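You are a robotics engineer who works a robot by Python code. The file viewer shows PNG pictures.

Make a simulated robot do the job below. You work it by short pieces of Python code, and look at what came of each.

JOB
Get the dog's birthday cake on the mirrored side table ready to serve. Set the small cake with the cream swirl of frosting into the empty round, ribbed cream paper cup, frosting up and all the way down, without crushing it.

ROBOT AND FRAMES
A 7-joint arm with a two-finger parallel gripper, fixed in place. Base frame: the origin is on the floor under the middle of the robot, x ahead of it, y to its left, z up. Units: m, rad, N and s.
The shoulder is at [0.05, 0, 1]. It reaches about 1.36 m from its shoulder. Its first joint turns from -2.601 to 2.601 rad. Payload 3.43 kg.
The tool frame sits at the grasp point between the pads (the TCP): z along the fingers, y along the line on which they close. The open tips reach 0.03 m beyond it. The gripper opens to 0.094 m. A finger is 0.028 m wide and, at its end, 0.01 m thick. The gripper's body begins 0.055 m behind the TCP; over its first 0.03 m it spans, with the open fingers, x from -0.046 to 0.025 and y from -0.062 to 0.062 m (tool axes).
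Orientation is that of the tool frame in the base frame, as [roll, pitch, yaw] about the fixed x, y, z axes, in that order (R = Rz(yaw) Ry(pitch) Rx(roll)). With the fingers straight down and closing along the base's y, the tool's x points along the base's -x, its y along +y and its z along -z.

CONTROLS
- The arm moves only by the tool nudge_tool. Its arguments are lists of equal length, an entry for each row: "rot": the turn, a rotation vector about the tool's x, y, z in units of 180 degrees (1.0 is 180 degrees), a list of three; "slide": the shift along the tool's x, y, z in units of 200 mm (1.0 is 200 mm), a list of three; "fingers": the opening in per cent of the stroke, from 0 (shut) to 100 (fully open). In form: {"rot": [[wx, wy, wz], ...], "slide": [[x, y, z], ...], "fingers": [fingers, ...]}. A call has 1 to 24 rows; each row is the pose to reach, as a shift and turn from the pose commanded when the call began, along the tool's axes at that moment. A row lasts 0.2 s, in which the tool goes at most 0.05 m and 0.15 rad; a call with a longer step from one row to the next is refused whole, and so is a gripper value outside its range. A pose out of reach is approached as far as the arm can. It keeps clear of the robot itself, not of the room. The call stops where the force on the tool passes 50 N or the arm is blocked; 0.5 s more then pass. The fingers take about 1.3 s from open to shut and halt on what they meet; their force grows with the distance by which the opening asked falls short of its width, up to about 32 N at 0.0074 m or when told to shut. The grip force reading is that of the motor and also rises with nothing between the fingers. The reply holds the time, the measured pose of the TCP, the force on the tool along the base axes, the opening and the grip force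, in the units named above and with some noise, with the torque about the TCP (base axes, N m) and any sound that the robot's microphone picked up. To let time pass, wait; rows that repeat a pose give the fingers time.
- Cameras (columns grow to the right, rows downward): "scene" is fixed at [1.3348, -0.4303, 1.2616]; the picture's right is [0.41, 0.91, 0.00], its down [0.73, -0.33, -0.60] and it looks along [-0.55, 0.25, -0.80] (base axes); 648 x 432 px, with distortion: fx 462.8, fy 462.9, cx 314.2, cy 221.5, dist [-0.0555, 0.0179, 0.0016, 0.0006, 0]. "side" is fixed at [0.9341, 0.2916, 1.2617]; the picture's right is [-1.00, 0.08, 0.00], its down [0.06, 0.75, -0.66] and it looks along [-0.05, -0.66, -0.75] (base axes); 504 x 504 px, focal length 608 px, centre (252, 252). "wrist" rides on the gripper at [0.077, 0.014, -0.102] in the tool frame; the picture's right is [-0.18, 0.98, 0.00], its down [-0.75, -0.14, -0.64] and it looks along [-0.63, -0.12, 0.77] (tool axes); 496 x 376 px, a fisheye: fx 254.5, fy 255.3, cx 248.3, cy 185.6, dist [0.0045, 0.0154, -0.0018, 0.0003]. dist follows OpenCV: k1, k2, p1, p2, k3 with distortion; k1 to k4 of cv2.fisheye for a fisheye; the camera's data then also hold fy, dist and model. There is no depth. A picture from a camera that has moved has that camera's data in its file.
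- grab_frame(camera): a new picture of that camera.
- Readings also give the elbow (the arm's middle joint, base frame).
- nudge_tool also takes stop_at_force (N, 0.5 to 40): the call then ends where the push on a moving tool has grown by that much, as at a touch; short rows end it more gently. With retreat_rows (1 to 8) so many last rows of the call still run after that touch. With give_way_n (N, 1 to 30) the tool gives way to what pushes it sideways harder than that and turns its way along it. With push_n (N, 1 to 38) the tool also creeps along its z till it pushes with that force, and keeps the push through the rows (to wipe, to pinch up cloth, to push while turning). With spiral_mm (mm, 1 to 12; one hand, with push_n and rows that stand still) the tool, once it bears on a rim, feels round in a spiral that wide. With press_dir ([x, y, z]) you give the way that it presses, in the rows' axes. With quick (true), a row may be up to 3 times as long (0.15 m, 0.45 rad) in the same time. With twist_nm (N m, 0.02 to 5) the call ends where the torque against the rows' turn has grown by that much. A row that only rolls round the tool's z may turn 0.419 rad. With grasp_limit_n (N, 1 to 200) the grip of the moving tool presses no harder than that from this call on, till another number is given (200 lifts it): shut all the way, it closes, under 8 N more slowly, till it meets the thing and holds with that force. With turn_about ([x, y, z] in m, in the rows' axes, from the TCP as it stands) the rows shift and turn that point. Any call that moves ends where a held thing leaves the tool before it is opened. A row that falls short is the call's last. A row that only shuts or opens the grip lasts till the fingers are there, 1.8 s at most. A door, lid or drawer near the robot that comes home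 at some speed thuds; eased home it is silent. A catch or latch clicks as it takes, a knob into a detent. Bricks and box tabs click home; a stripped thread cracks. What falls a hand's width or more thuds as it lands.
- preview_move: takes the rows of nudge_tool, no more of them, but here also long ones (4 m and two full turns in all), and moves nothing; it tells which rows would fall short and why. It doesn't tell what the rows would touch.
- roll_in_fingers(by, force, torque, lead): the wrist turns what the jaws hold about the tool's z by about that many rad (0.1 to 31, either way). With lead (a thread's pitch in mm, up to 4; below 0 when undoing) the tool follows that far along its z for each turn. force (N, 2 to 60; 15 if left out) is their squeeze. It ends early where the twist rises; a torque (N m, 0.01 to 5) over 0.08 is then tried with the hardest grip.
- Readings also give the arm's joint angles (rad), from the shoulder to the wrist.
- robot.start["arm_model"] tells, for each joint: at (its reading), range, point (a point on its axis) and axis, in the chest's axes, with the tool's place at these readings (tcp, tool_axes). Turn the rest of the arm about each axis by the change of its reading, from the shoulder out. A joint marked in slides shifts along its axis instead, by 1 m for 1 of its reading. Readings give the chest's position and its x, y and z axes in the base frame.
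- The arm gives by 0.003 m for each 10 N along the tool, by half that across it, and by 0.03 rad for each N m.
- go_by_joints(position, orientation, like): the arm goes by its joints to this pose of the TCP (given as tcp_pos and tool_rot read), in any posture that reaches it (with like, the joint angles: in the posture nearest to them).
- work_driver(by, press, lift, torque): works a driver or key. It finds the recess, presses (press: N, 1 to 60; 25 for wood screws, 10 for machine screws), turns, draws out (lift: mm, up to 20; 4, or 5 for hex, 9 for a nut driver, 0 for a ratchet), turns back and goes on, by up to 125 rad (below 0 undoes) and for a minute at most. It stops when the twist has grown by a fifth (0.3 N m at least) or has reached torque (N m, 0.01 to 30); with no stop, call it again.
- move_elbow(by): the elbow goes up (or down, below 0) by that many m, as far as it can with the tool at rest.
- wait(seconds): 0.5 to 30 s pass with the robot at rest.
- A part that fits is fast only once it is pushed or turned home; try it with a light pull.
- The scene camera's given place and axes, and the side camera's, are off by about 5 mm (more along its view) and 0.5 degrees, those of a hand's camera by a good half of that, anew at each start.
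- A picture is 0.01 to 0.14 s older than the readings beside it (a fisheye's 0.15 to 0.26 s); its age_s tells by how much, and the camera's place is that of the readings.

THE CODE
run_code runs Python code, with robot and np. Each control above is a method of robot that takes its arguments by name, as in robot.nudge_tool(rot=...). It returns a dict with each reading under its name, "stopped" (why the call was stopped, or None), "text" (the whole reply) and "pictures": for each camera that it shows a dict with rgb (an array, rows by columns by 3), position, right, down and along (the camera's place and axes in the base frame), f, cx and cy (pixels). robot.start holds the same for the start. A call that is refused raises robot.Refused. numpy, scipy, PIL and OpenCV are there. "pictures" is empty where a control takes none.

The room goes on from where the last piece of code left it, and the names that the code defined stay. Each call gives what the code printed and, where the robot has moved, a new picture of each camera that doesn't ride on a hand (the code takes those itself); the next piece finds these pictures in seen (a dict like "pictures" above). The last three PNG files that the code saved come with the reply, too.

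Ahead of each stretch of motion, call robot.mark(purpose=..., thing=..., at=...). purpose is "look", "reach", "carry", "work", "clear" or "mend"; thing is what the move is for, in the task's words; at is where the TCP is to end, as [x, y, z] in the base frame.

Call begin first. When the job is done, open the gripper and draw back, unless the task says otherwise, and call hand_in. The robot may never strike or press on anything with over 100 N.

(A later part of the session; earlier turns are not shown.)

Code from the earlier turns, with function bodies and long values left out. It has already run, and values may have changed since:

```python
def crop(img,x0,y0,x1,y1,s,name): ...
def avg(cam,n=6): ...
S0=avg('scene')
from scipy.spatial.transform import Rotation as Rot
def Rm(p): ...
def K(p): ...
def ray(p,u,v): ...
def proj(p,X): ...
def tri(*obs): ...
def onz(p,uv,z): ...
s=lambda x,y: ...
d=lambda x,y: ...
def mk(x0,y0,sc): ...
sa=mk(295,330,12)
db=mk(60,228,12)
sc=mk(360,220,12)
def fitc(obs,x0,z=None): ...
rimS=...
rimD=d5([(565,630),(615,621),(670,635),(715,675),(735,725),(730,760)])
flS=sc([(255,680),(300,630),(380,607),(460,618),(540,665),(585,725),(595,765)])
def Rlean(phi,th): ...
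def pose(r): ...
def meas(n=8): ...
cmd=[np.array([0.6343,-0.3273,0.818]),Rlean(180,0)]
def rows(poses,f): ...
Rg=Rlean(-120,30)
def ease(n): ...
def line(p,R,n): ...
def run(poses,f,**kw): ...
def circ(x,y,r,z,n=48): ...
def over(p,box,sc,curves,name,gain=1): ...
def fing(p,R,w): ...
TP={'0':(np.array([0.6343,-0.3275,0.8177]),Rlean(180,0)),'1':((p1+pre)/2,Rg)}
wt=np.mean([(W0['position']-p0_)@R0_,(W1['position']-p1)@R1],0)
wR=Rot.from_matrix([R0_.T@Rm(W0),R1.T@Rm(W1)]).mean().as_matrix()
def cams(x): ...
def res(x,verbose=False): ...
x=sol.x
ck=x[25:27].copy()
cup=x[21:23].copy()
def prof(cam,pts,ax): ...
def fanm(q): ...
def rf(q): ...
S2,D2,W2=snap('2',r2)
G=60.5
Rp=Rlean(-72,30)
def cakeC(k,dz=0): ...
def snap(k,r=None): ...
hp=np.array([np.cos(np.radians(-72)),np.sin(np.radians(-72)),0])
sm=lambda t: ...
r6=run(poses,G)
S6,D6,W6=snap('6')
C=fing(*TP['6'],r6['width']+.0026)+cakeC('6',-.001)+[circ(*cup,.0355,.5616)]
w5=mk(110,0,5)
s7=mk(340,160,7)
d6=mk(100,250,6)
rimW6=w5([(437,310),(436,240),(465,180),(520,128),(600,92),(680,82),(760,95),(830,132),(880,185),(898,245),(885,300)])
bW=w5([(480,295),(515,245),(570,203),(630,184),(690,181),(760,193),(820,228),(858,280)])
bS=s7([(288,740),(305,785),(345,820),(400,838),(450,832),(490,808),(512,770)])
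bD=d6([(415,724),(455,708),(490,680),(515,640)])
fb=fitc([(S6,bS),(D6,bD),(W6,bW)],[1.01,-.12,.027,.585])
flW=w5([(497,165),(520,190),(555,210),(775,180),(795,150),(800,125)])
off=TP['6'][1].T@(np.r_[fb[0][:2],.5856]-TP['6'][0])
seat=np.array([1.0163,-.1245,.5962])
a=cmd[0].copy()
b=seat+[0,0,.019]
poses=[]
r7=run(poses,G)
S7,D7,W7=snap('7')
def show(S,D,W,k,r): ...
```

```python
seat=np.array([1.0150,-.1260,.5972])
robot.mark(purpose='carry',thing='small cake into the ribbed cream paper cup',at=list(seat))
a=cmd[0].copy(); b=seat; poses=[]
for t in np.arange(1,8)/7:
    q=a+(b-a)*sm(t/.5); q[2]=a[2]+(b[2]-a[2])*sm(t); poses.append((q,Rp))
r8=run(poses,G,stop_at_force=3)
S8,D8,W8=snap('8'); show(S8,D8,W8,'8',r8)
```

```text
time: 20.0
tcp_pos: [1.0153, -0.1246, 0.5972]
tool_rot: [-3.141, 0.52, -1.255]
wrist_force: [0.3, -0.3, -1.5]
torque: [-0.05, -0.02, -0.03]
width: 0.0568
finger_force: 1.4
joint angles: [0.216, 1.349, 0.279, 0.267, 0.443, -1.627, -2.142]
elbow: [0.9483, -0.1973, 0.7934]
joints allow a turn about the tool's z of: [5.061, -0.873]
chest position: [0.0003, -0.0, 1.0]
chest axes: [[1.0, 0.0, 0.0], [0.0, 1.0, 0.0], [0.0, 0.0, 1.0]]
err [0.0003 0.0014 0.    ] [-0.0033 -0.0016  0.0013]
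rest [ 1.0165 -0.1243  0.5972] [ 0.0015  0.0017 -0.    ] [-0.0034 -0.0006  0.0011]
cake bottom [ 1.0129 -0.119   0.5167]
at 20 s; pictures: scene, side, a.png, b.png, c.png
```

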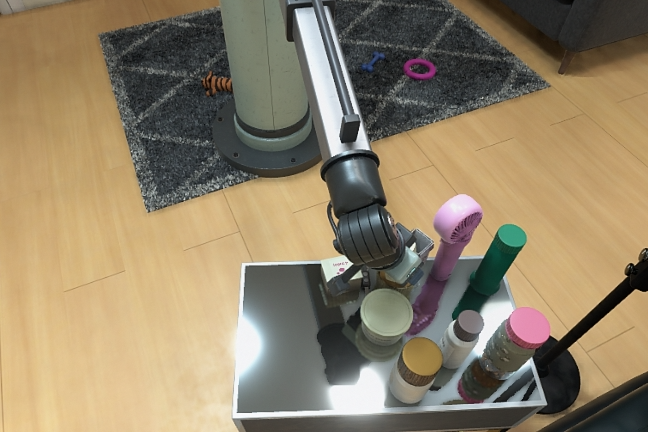

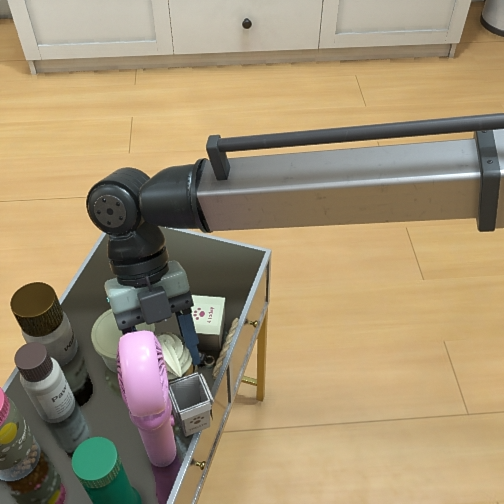

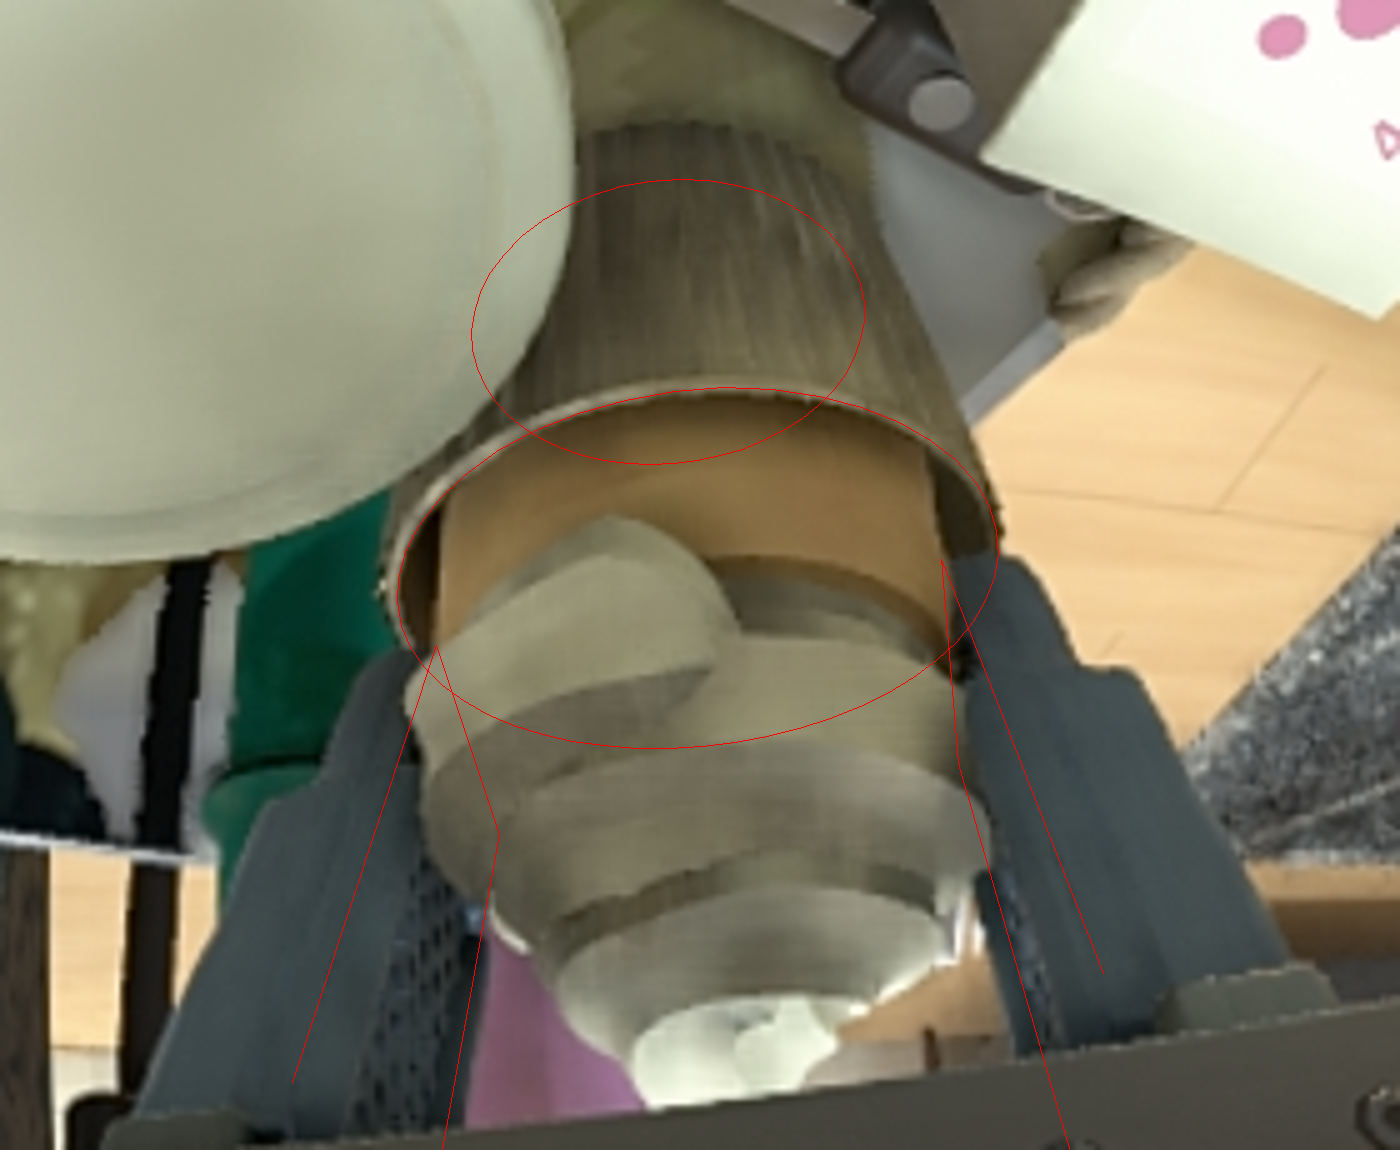

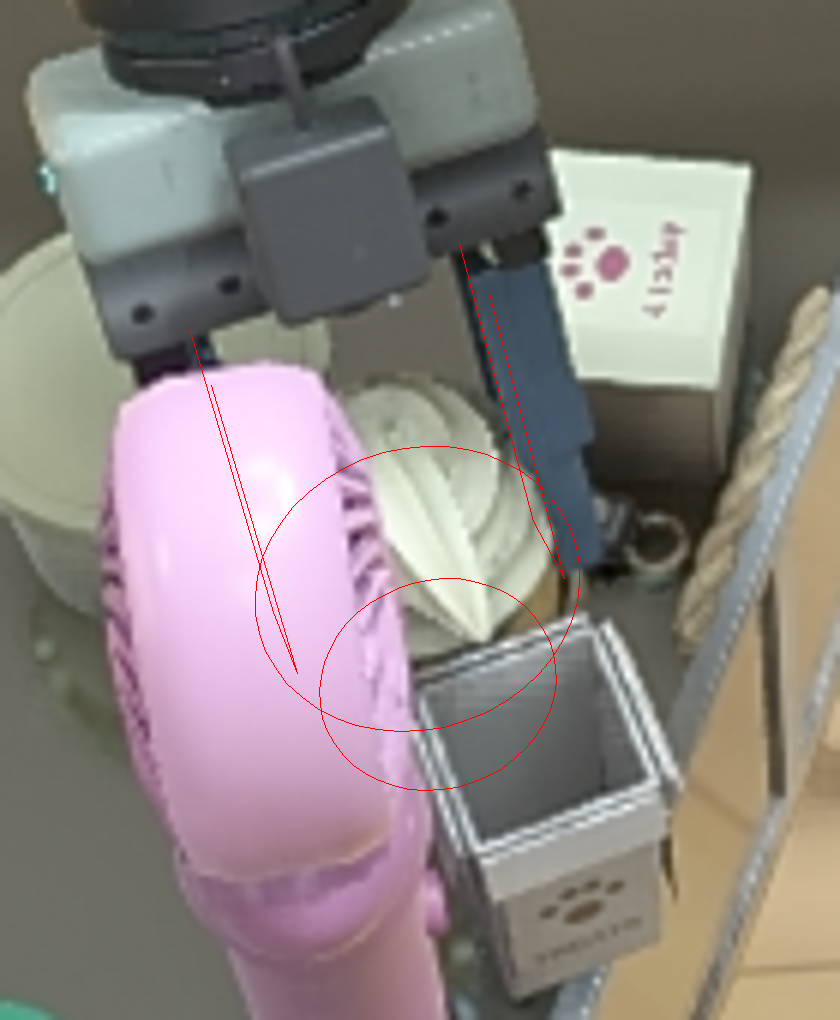

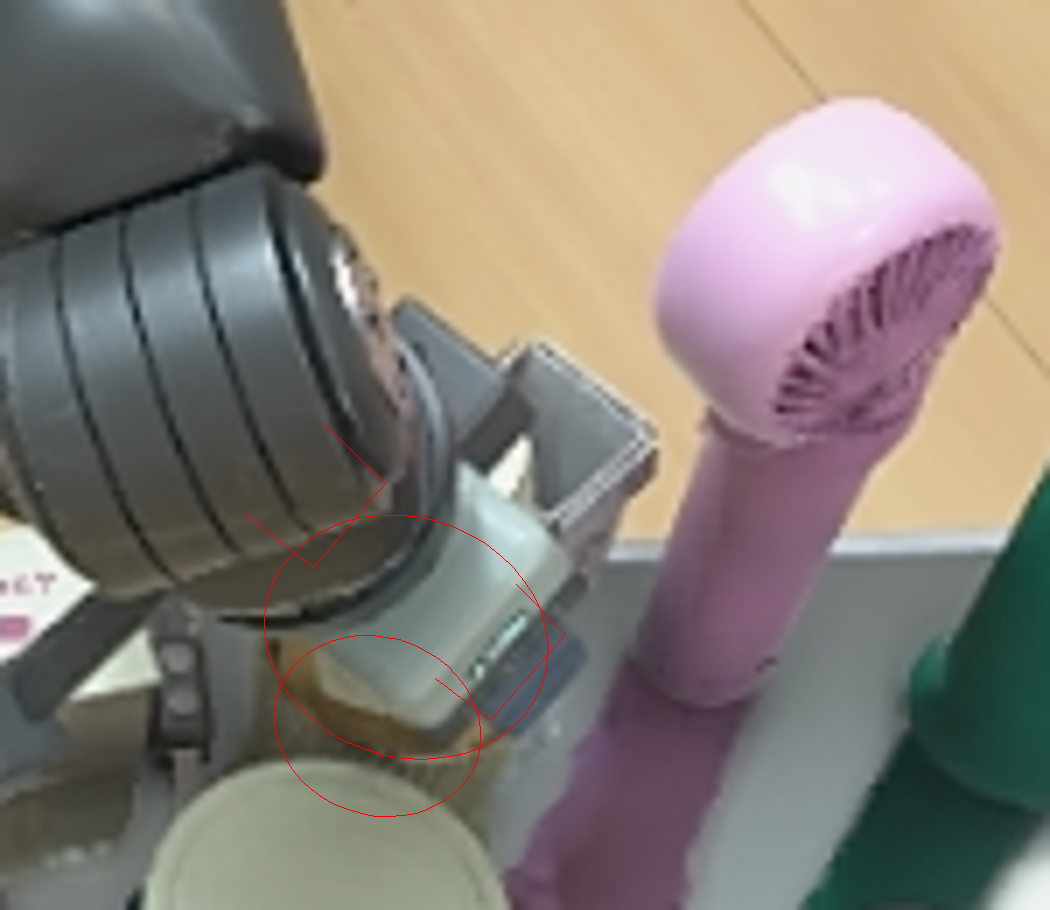

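```python
back=seat-Rp[:,2]*.13+hp*.03
robot.mark(purpose='clear',thing='small cake in the ribbed cream paper cup',at=list(back))
r9=run([(seat,Rp)],[86])
S9,D9,W9=snap('9')
C=[circ(*cup,.0355,.562),circ(*cup,.032,.569)]
over(W9,(110,0,390,230),5,C,'a.png',1.3)
over(D9,(100,270,240,440),6,[],'b.png',1.3)
```

```text
time: 21.0
tcp_pos: [1.0154, -0.1247, 0.5972]
tool_rot: [-3.141, 0.52, -1.255]
wrist_force: [-0.2, -0.4, -0.5]
mean force: [0.21, 0.06, -0.58]
torque: [-0.02, 0.0, -0.01]
width: 0.081
finger_force: 0.0
joint angles: [0.216, 1.349, 0.279, 0.267, 0.443, -1.627, -2.142]
elbow: [0.9483, -0.1973, 0.7934]
joints allow a turn about the tool's z of: [5.061, -0.873]
chest position: [0.0003, -0.0, 1.0]
chest axes: [[1.0, 0.0, 0.0], [0.0, 1.0, 0.0], [0.0, 0.0, 1.0]]
err [0.0004 0.0013 0.    ] [-0.0033 -0.0016  0.0013]
rest [ 1.0165 -0.1243  0.5973] [0.0015 0.0017 0.0001] [-0.0034 -0.0007  0.0011]
at 21 s; pictures: scene, side, a.png, b.png
```

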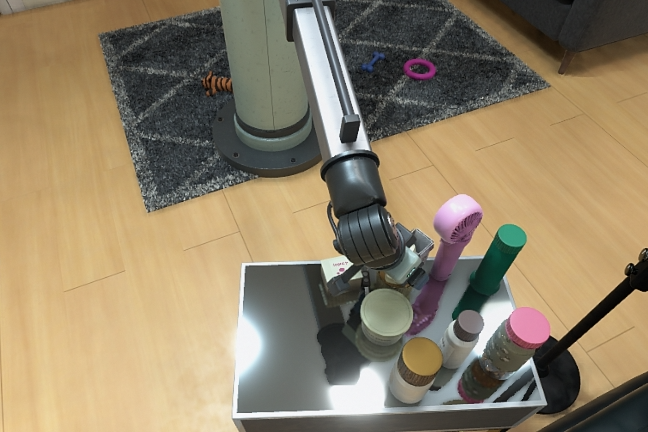

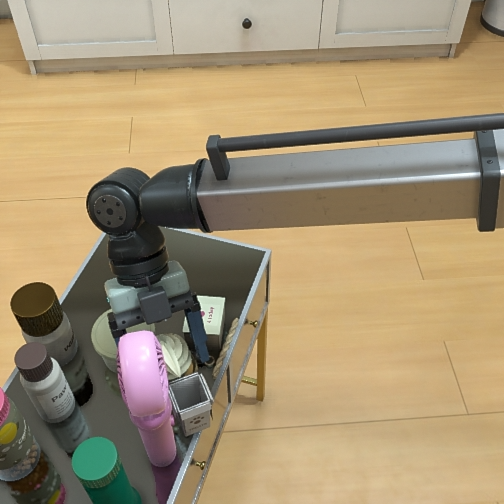

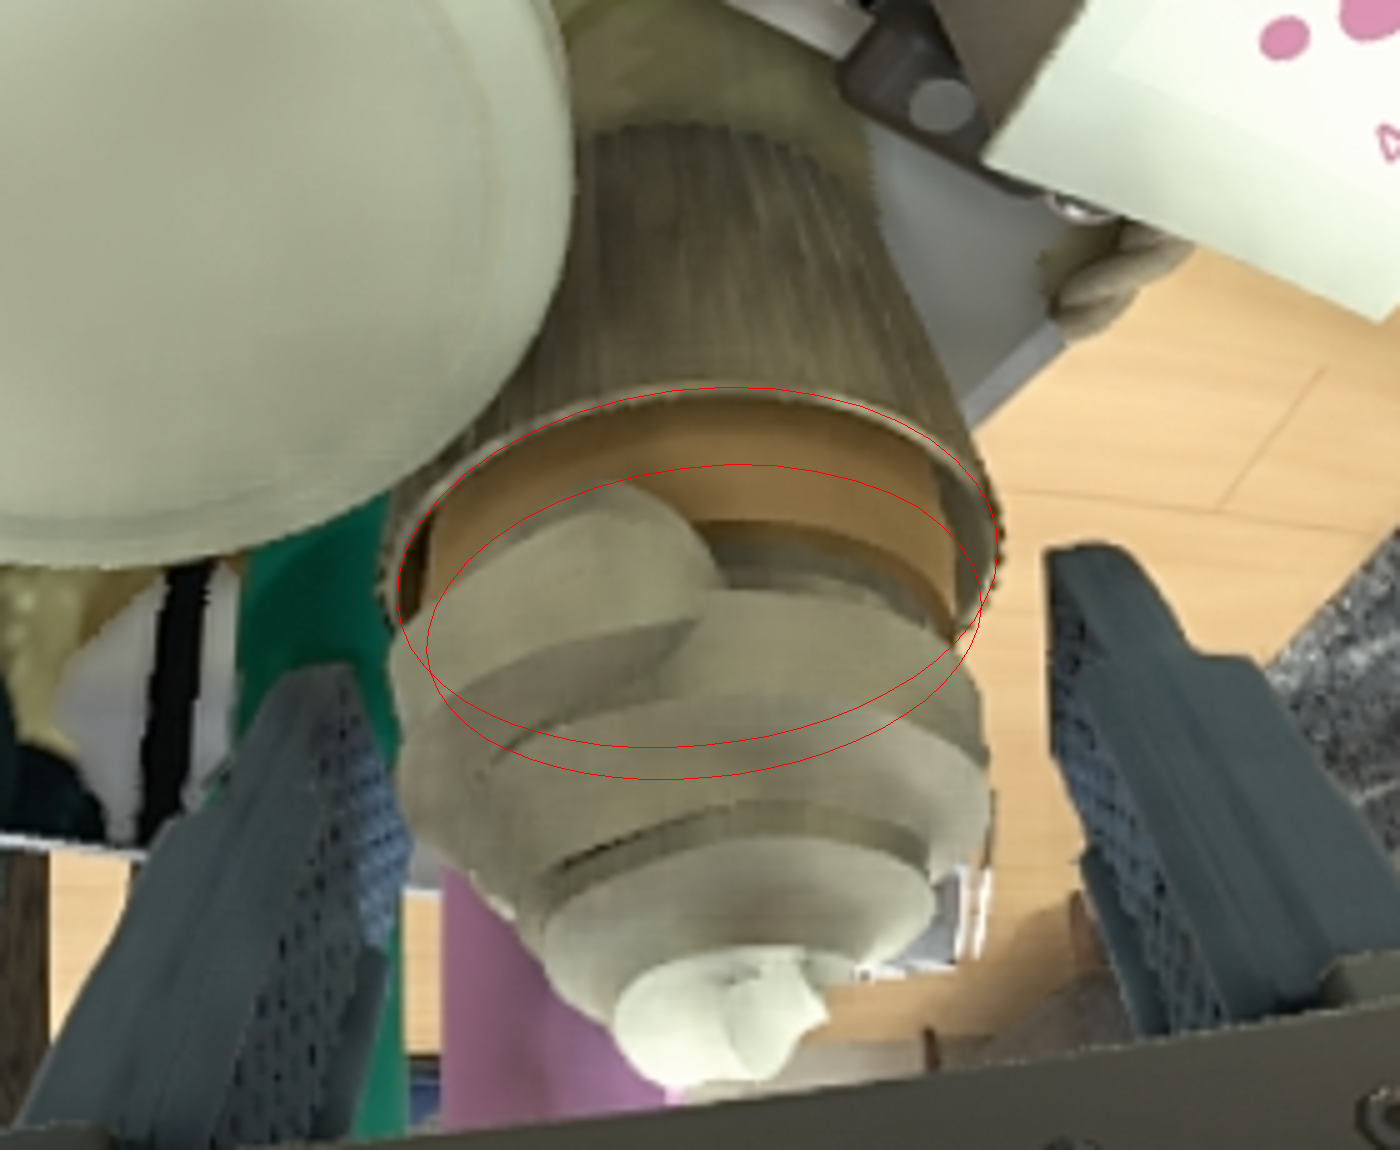

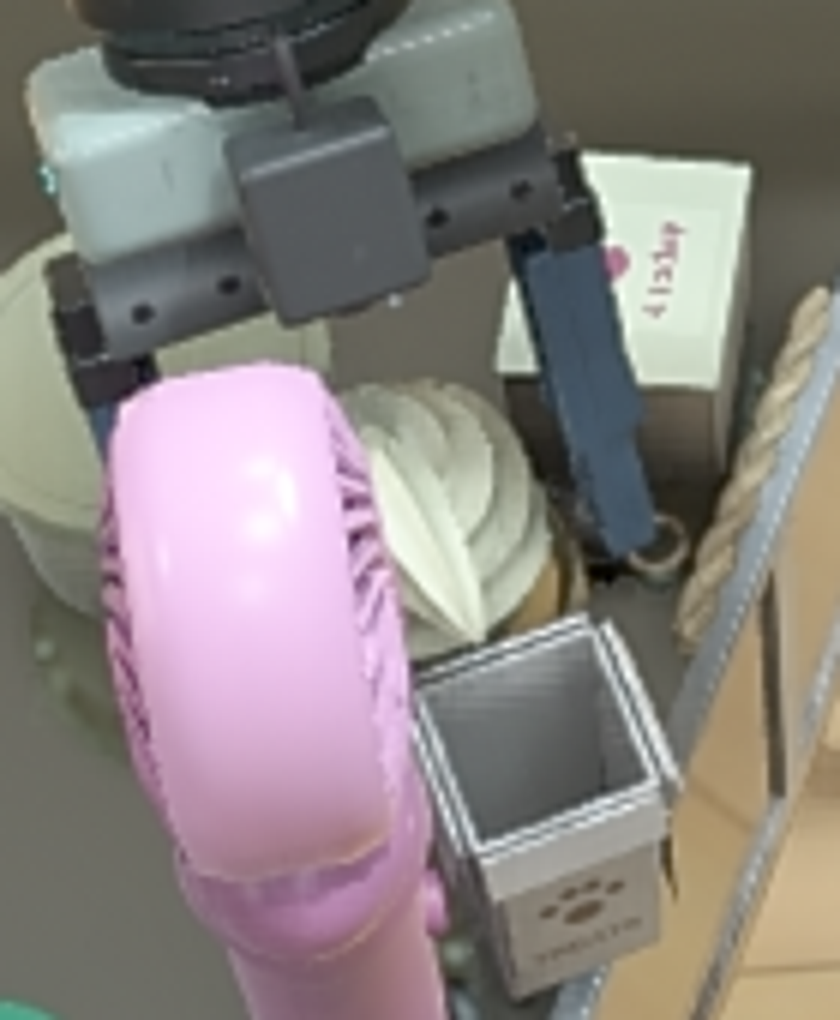

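```python
back=np.array([0.985,-.235,.735])
robot.mark(purpose='clear',thing='small cake in the ribbed cream paper cup',at=list(back))
a=cmd[0].copy(); m1=a-Rp[:,2]*.07; m2=a-Rp[:,2]*.13
poses=[((1-u)**3*a+3*u*(1-u)**2*m1+3*u*u*(1-u)*m2+u**3*back,Rp) for u in ease(12)]
r10=run(poses,100)
SA,DA,WA=snap('A')
over(WA,(60,0,340,200),5,[circ(*cup,.0355,.562)],'a.png',1.1)
over(DA,(120,310,230,440),8,[],'b.png',1.1)
over(SA,(360,220,440,300),12,[],'c.png',1.0)
```

```text
time: 23.8
tcp_pos: [0.9844, -0.2328, 0.7353]
tool_rot: [-3.141, 0.52, -1.255]
wrist_force: [-0.2, 0.1, -0.1]
torque: [0.01, 0.0, 0.02]
width: 0.0935
finger_force: 0.0
joint angles: [0.326, 1.482, 0.267, 0.257, 0.421, -1.792, -2.185]
elbow: [0.9219, -0.2997, 0.9183]
joints allow a turn about the tool's z of: [5.061, -0.698]
chest position: [0.0003, -0.0, 1.0]
chest axes: [[1.0, 0.0, 0.0], [0.0, 1.0, 0.0], [0.0, 0.0, 1.0]]
err [-0.0006  0.0022  0.0003] [-0.0033 -0.0016  0.0013]
rest [ 0.9853 -0.2336  0.7347] [ 0.0003  0.0014 -0.0003] [-0.0027 -0.0013  0.0024]
at 24 s; pictures: scene, side, a.png, b.png, c.png
```

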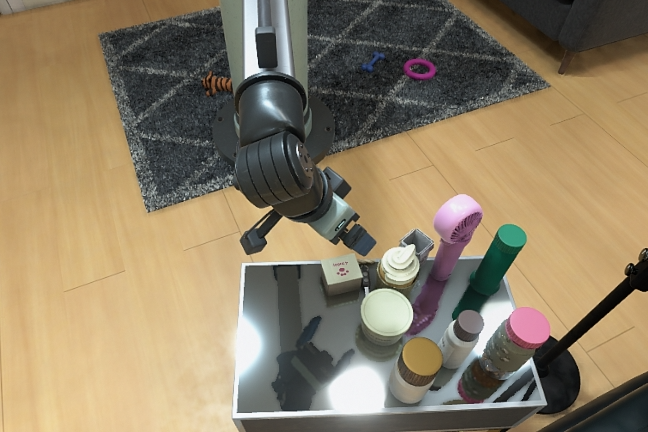

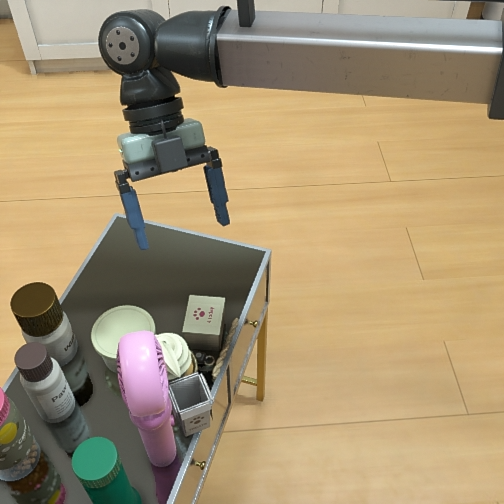

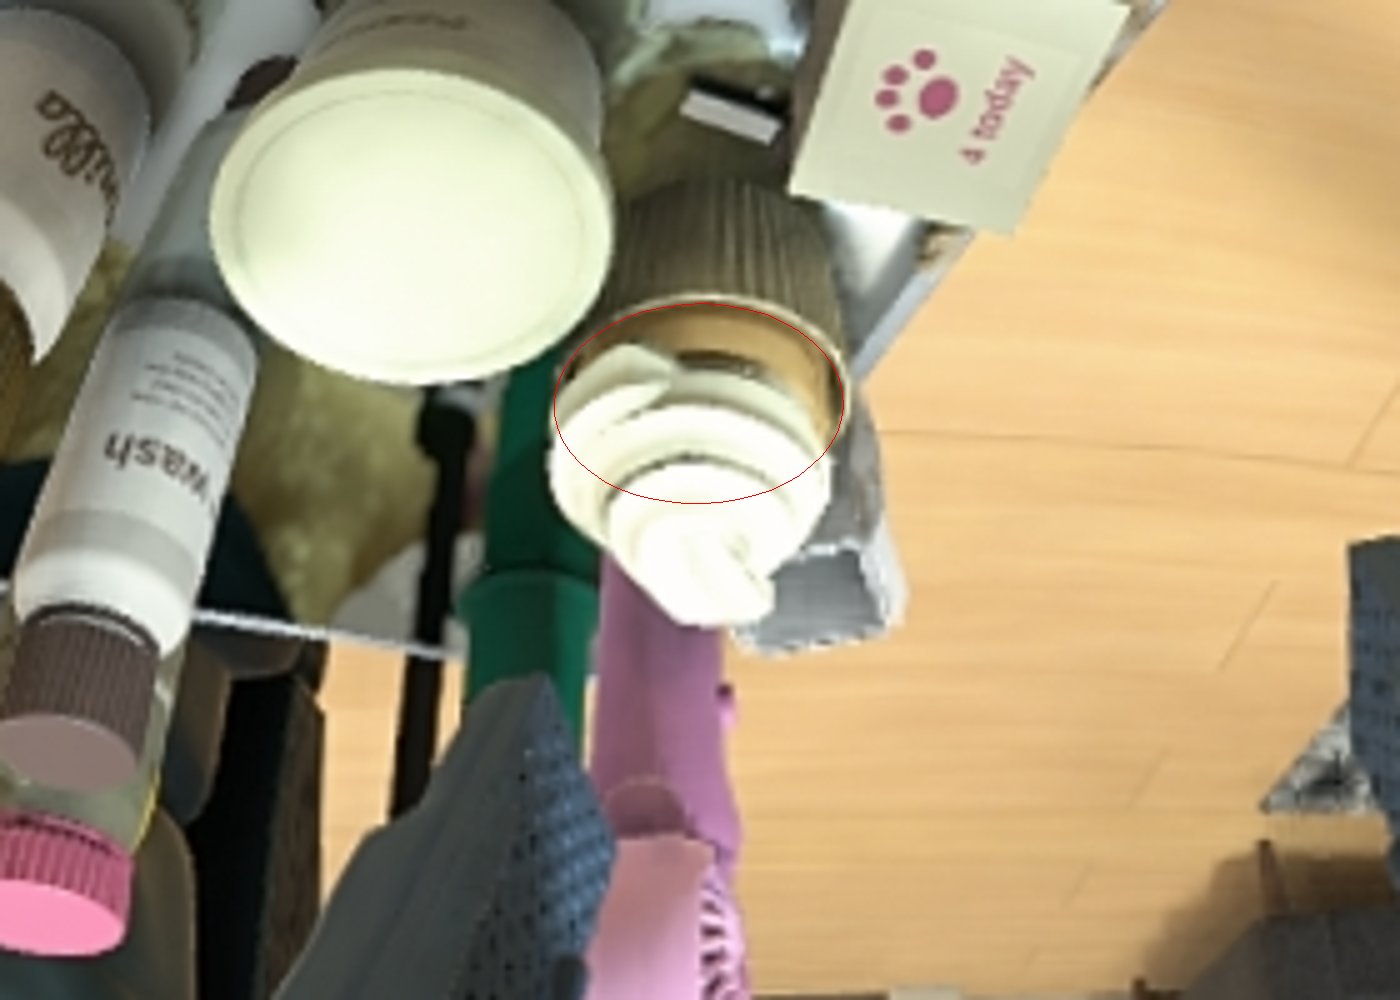

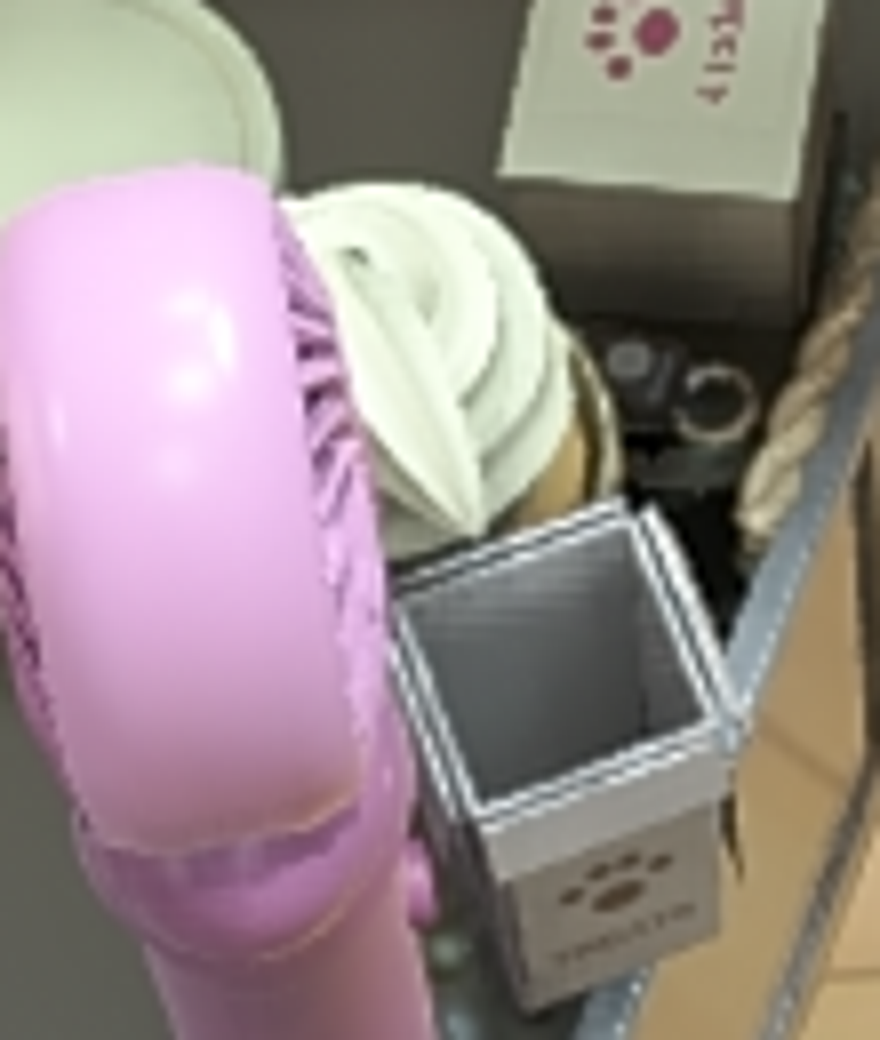

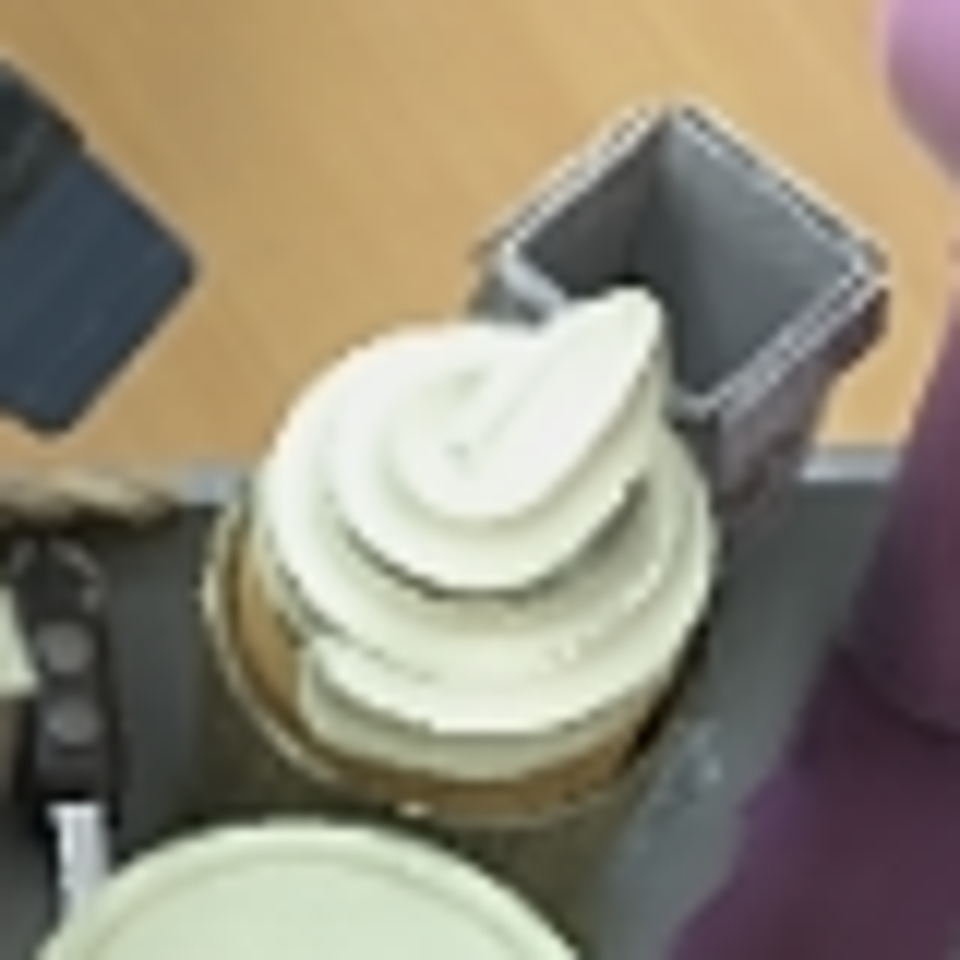

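```python
d8=mk(120,310,8);wA=mk(60,0,5)
print('tip before',tri((SA,sa([(750,352)])[0]),(DA,db([(262,522)])[0])),'after',tri((SA,sc([(650,290)])[0]),(DA,d8([(480,538)])[0])))
print('eye before',tri((SA,sa([(365,300)])[0]),(DA,db([(435,170)])[0])),'after',tri((SA,sc([(462,450)])[0]),(DA,d8([(357,256)])[0])))
print('after, from release pose'); prof(W9,w5([(430,560),(388,665),(398,790),(470,880),(545,960),(615,1030),(952,560),(980,720),(988,800),(932,910)]),cup)
print('before, from grasp pose'); prof(W2,mk(130,50,5)([(338,400),(300,480),(308,600),(380,670),(465,770),(880,370),(920,510),(910,600),(850,700)]),ck)
print('after, from here'); prof(WA,wA([(553,410),(549,470),(832,480),(825,400),(710,627)]),cup)
im=np.hstack([S0['rgb'][180:432,220:570],SA['rgb'][180:432,220:570]]);crop(im,0,0,700,252,2,'a.png')
```

```text
tip before (array([ 1.1359, -0.264 ,  0.5945]), [0.0003, 0.0003]) after (array([ 0.9956, -0.0819,  0.5992]), [0.0005, 0.0005])
eye before (array([ 1.116 , -0.3067,  0.6084]), [0.0005, 0.0005]) after (array([ 1.0141, -0.1264,  0.6115]), [0.0002, 0.0002])
after, from release pose
  r 0.0317 z 0.5566 az -2
  r 0.0363 z 0.5722 az -4
  r 0.0350 z 0.5875 az -3
  r 0.0276 z 0.5970 az 0
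  r 0.0203 z 0.6056 az 4
  r 0.0137 z 0.6132 az 7
  r 0.0297 z 0.5649 az -153
  r 0.0287 z 0.5856 az -153
  r 0.0277 z 0.5948 az -154
  r 0.0200 z 0.6049 az -157
before, from grasp pose
  r 0.0321 z 0.5577 az -49
  r 0.0363 z 0.5690 az -51
  r 0.0355 z 0.5834 az -51
  r 0.0280 z 0.5908 az -47
  r 0.0197 z 0.6017 az -43
  r 0.0316 z 0.5623 az 160
  r 0.0324 z 0.5806 az 160
  r 0.0293 z 0.5901 az 159
  r 0.0212 z 0.5991 az 155
after, from here
  r 0.0355 z 0.5661 az -10
  r 0.0349 z 0.5855 az -9
  r 0.0316 z 0.5881 az -173
  r 0.0310 z 0.5614 az -173
  r 0.0031 z 0.6272 az -180
at 24 s; pictures: a.png
```

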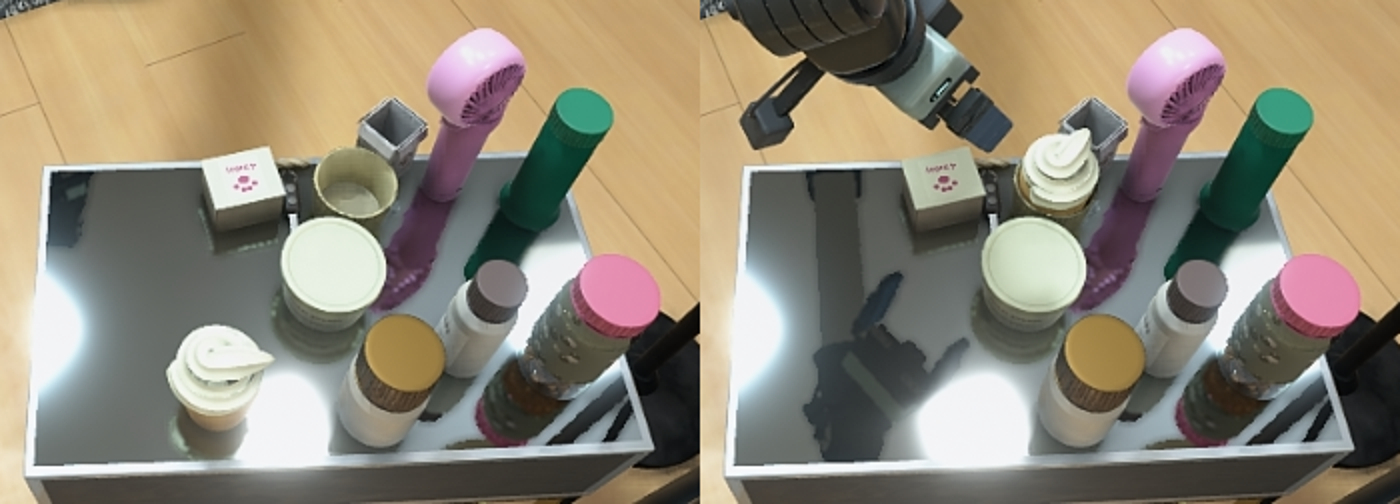

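Request:
hand_in()

```text
Handed in.
```

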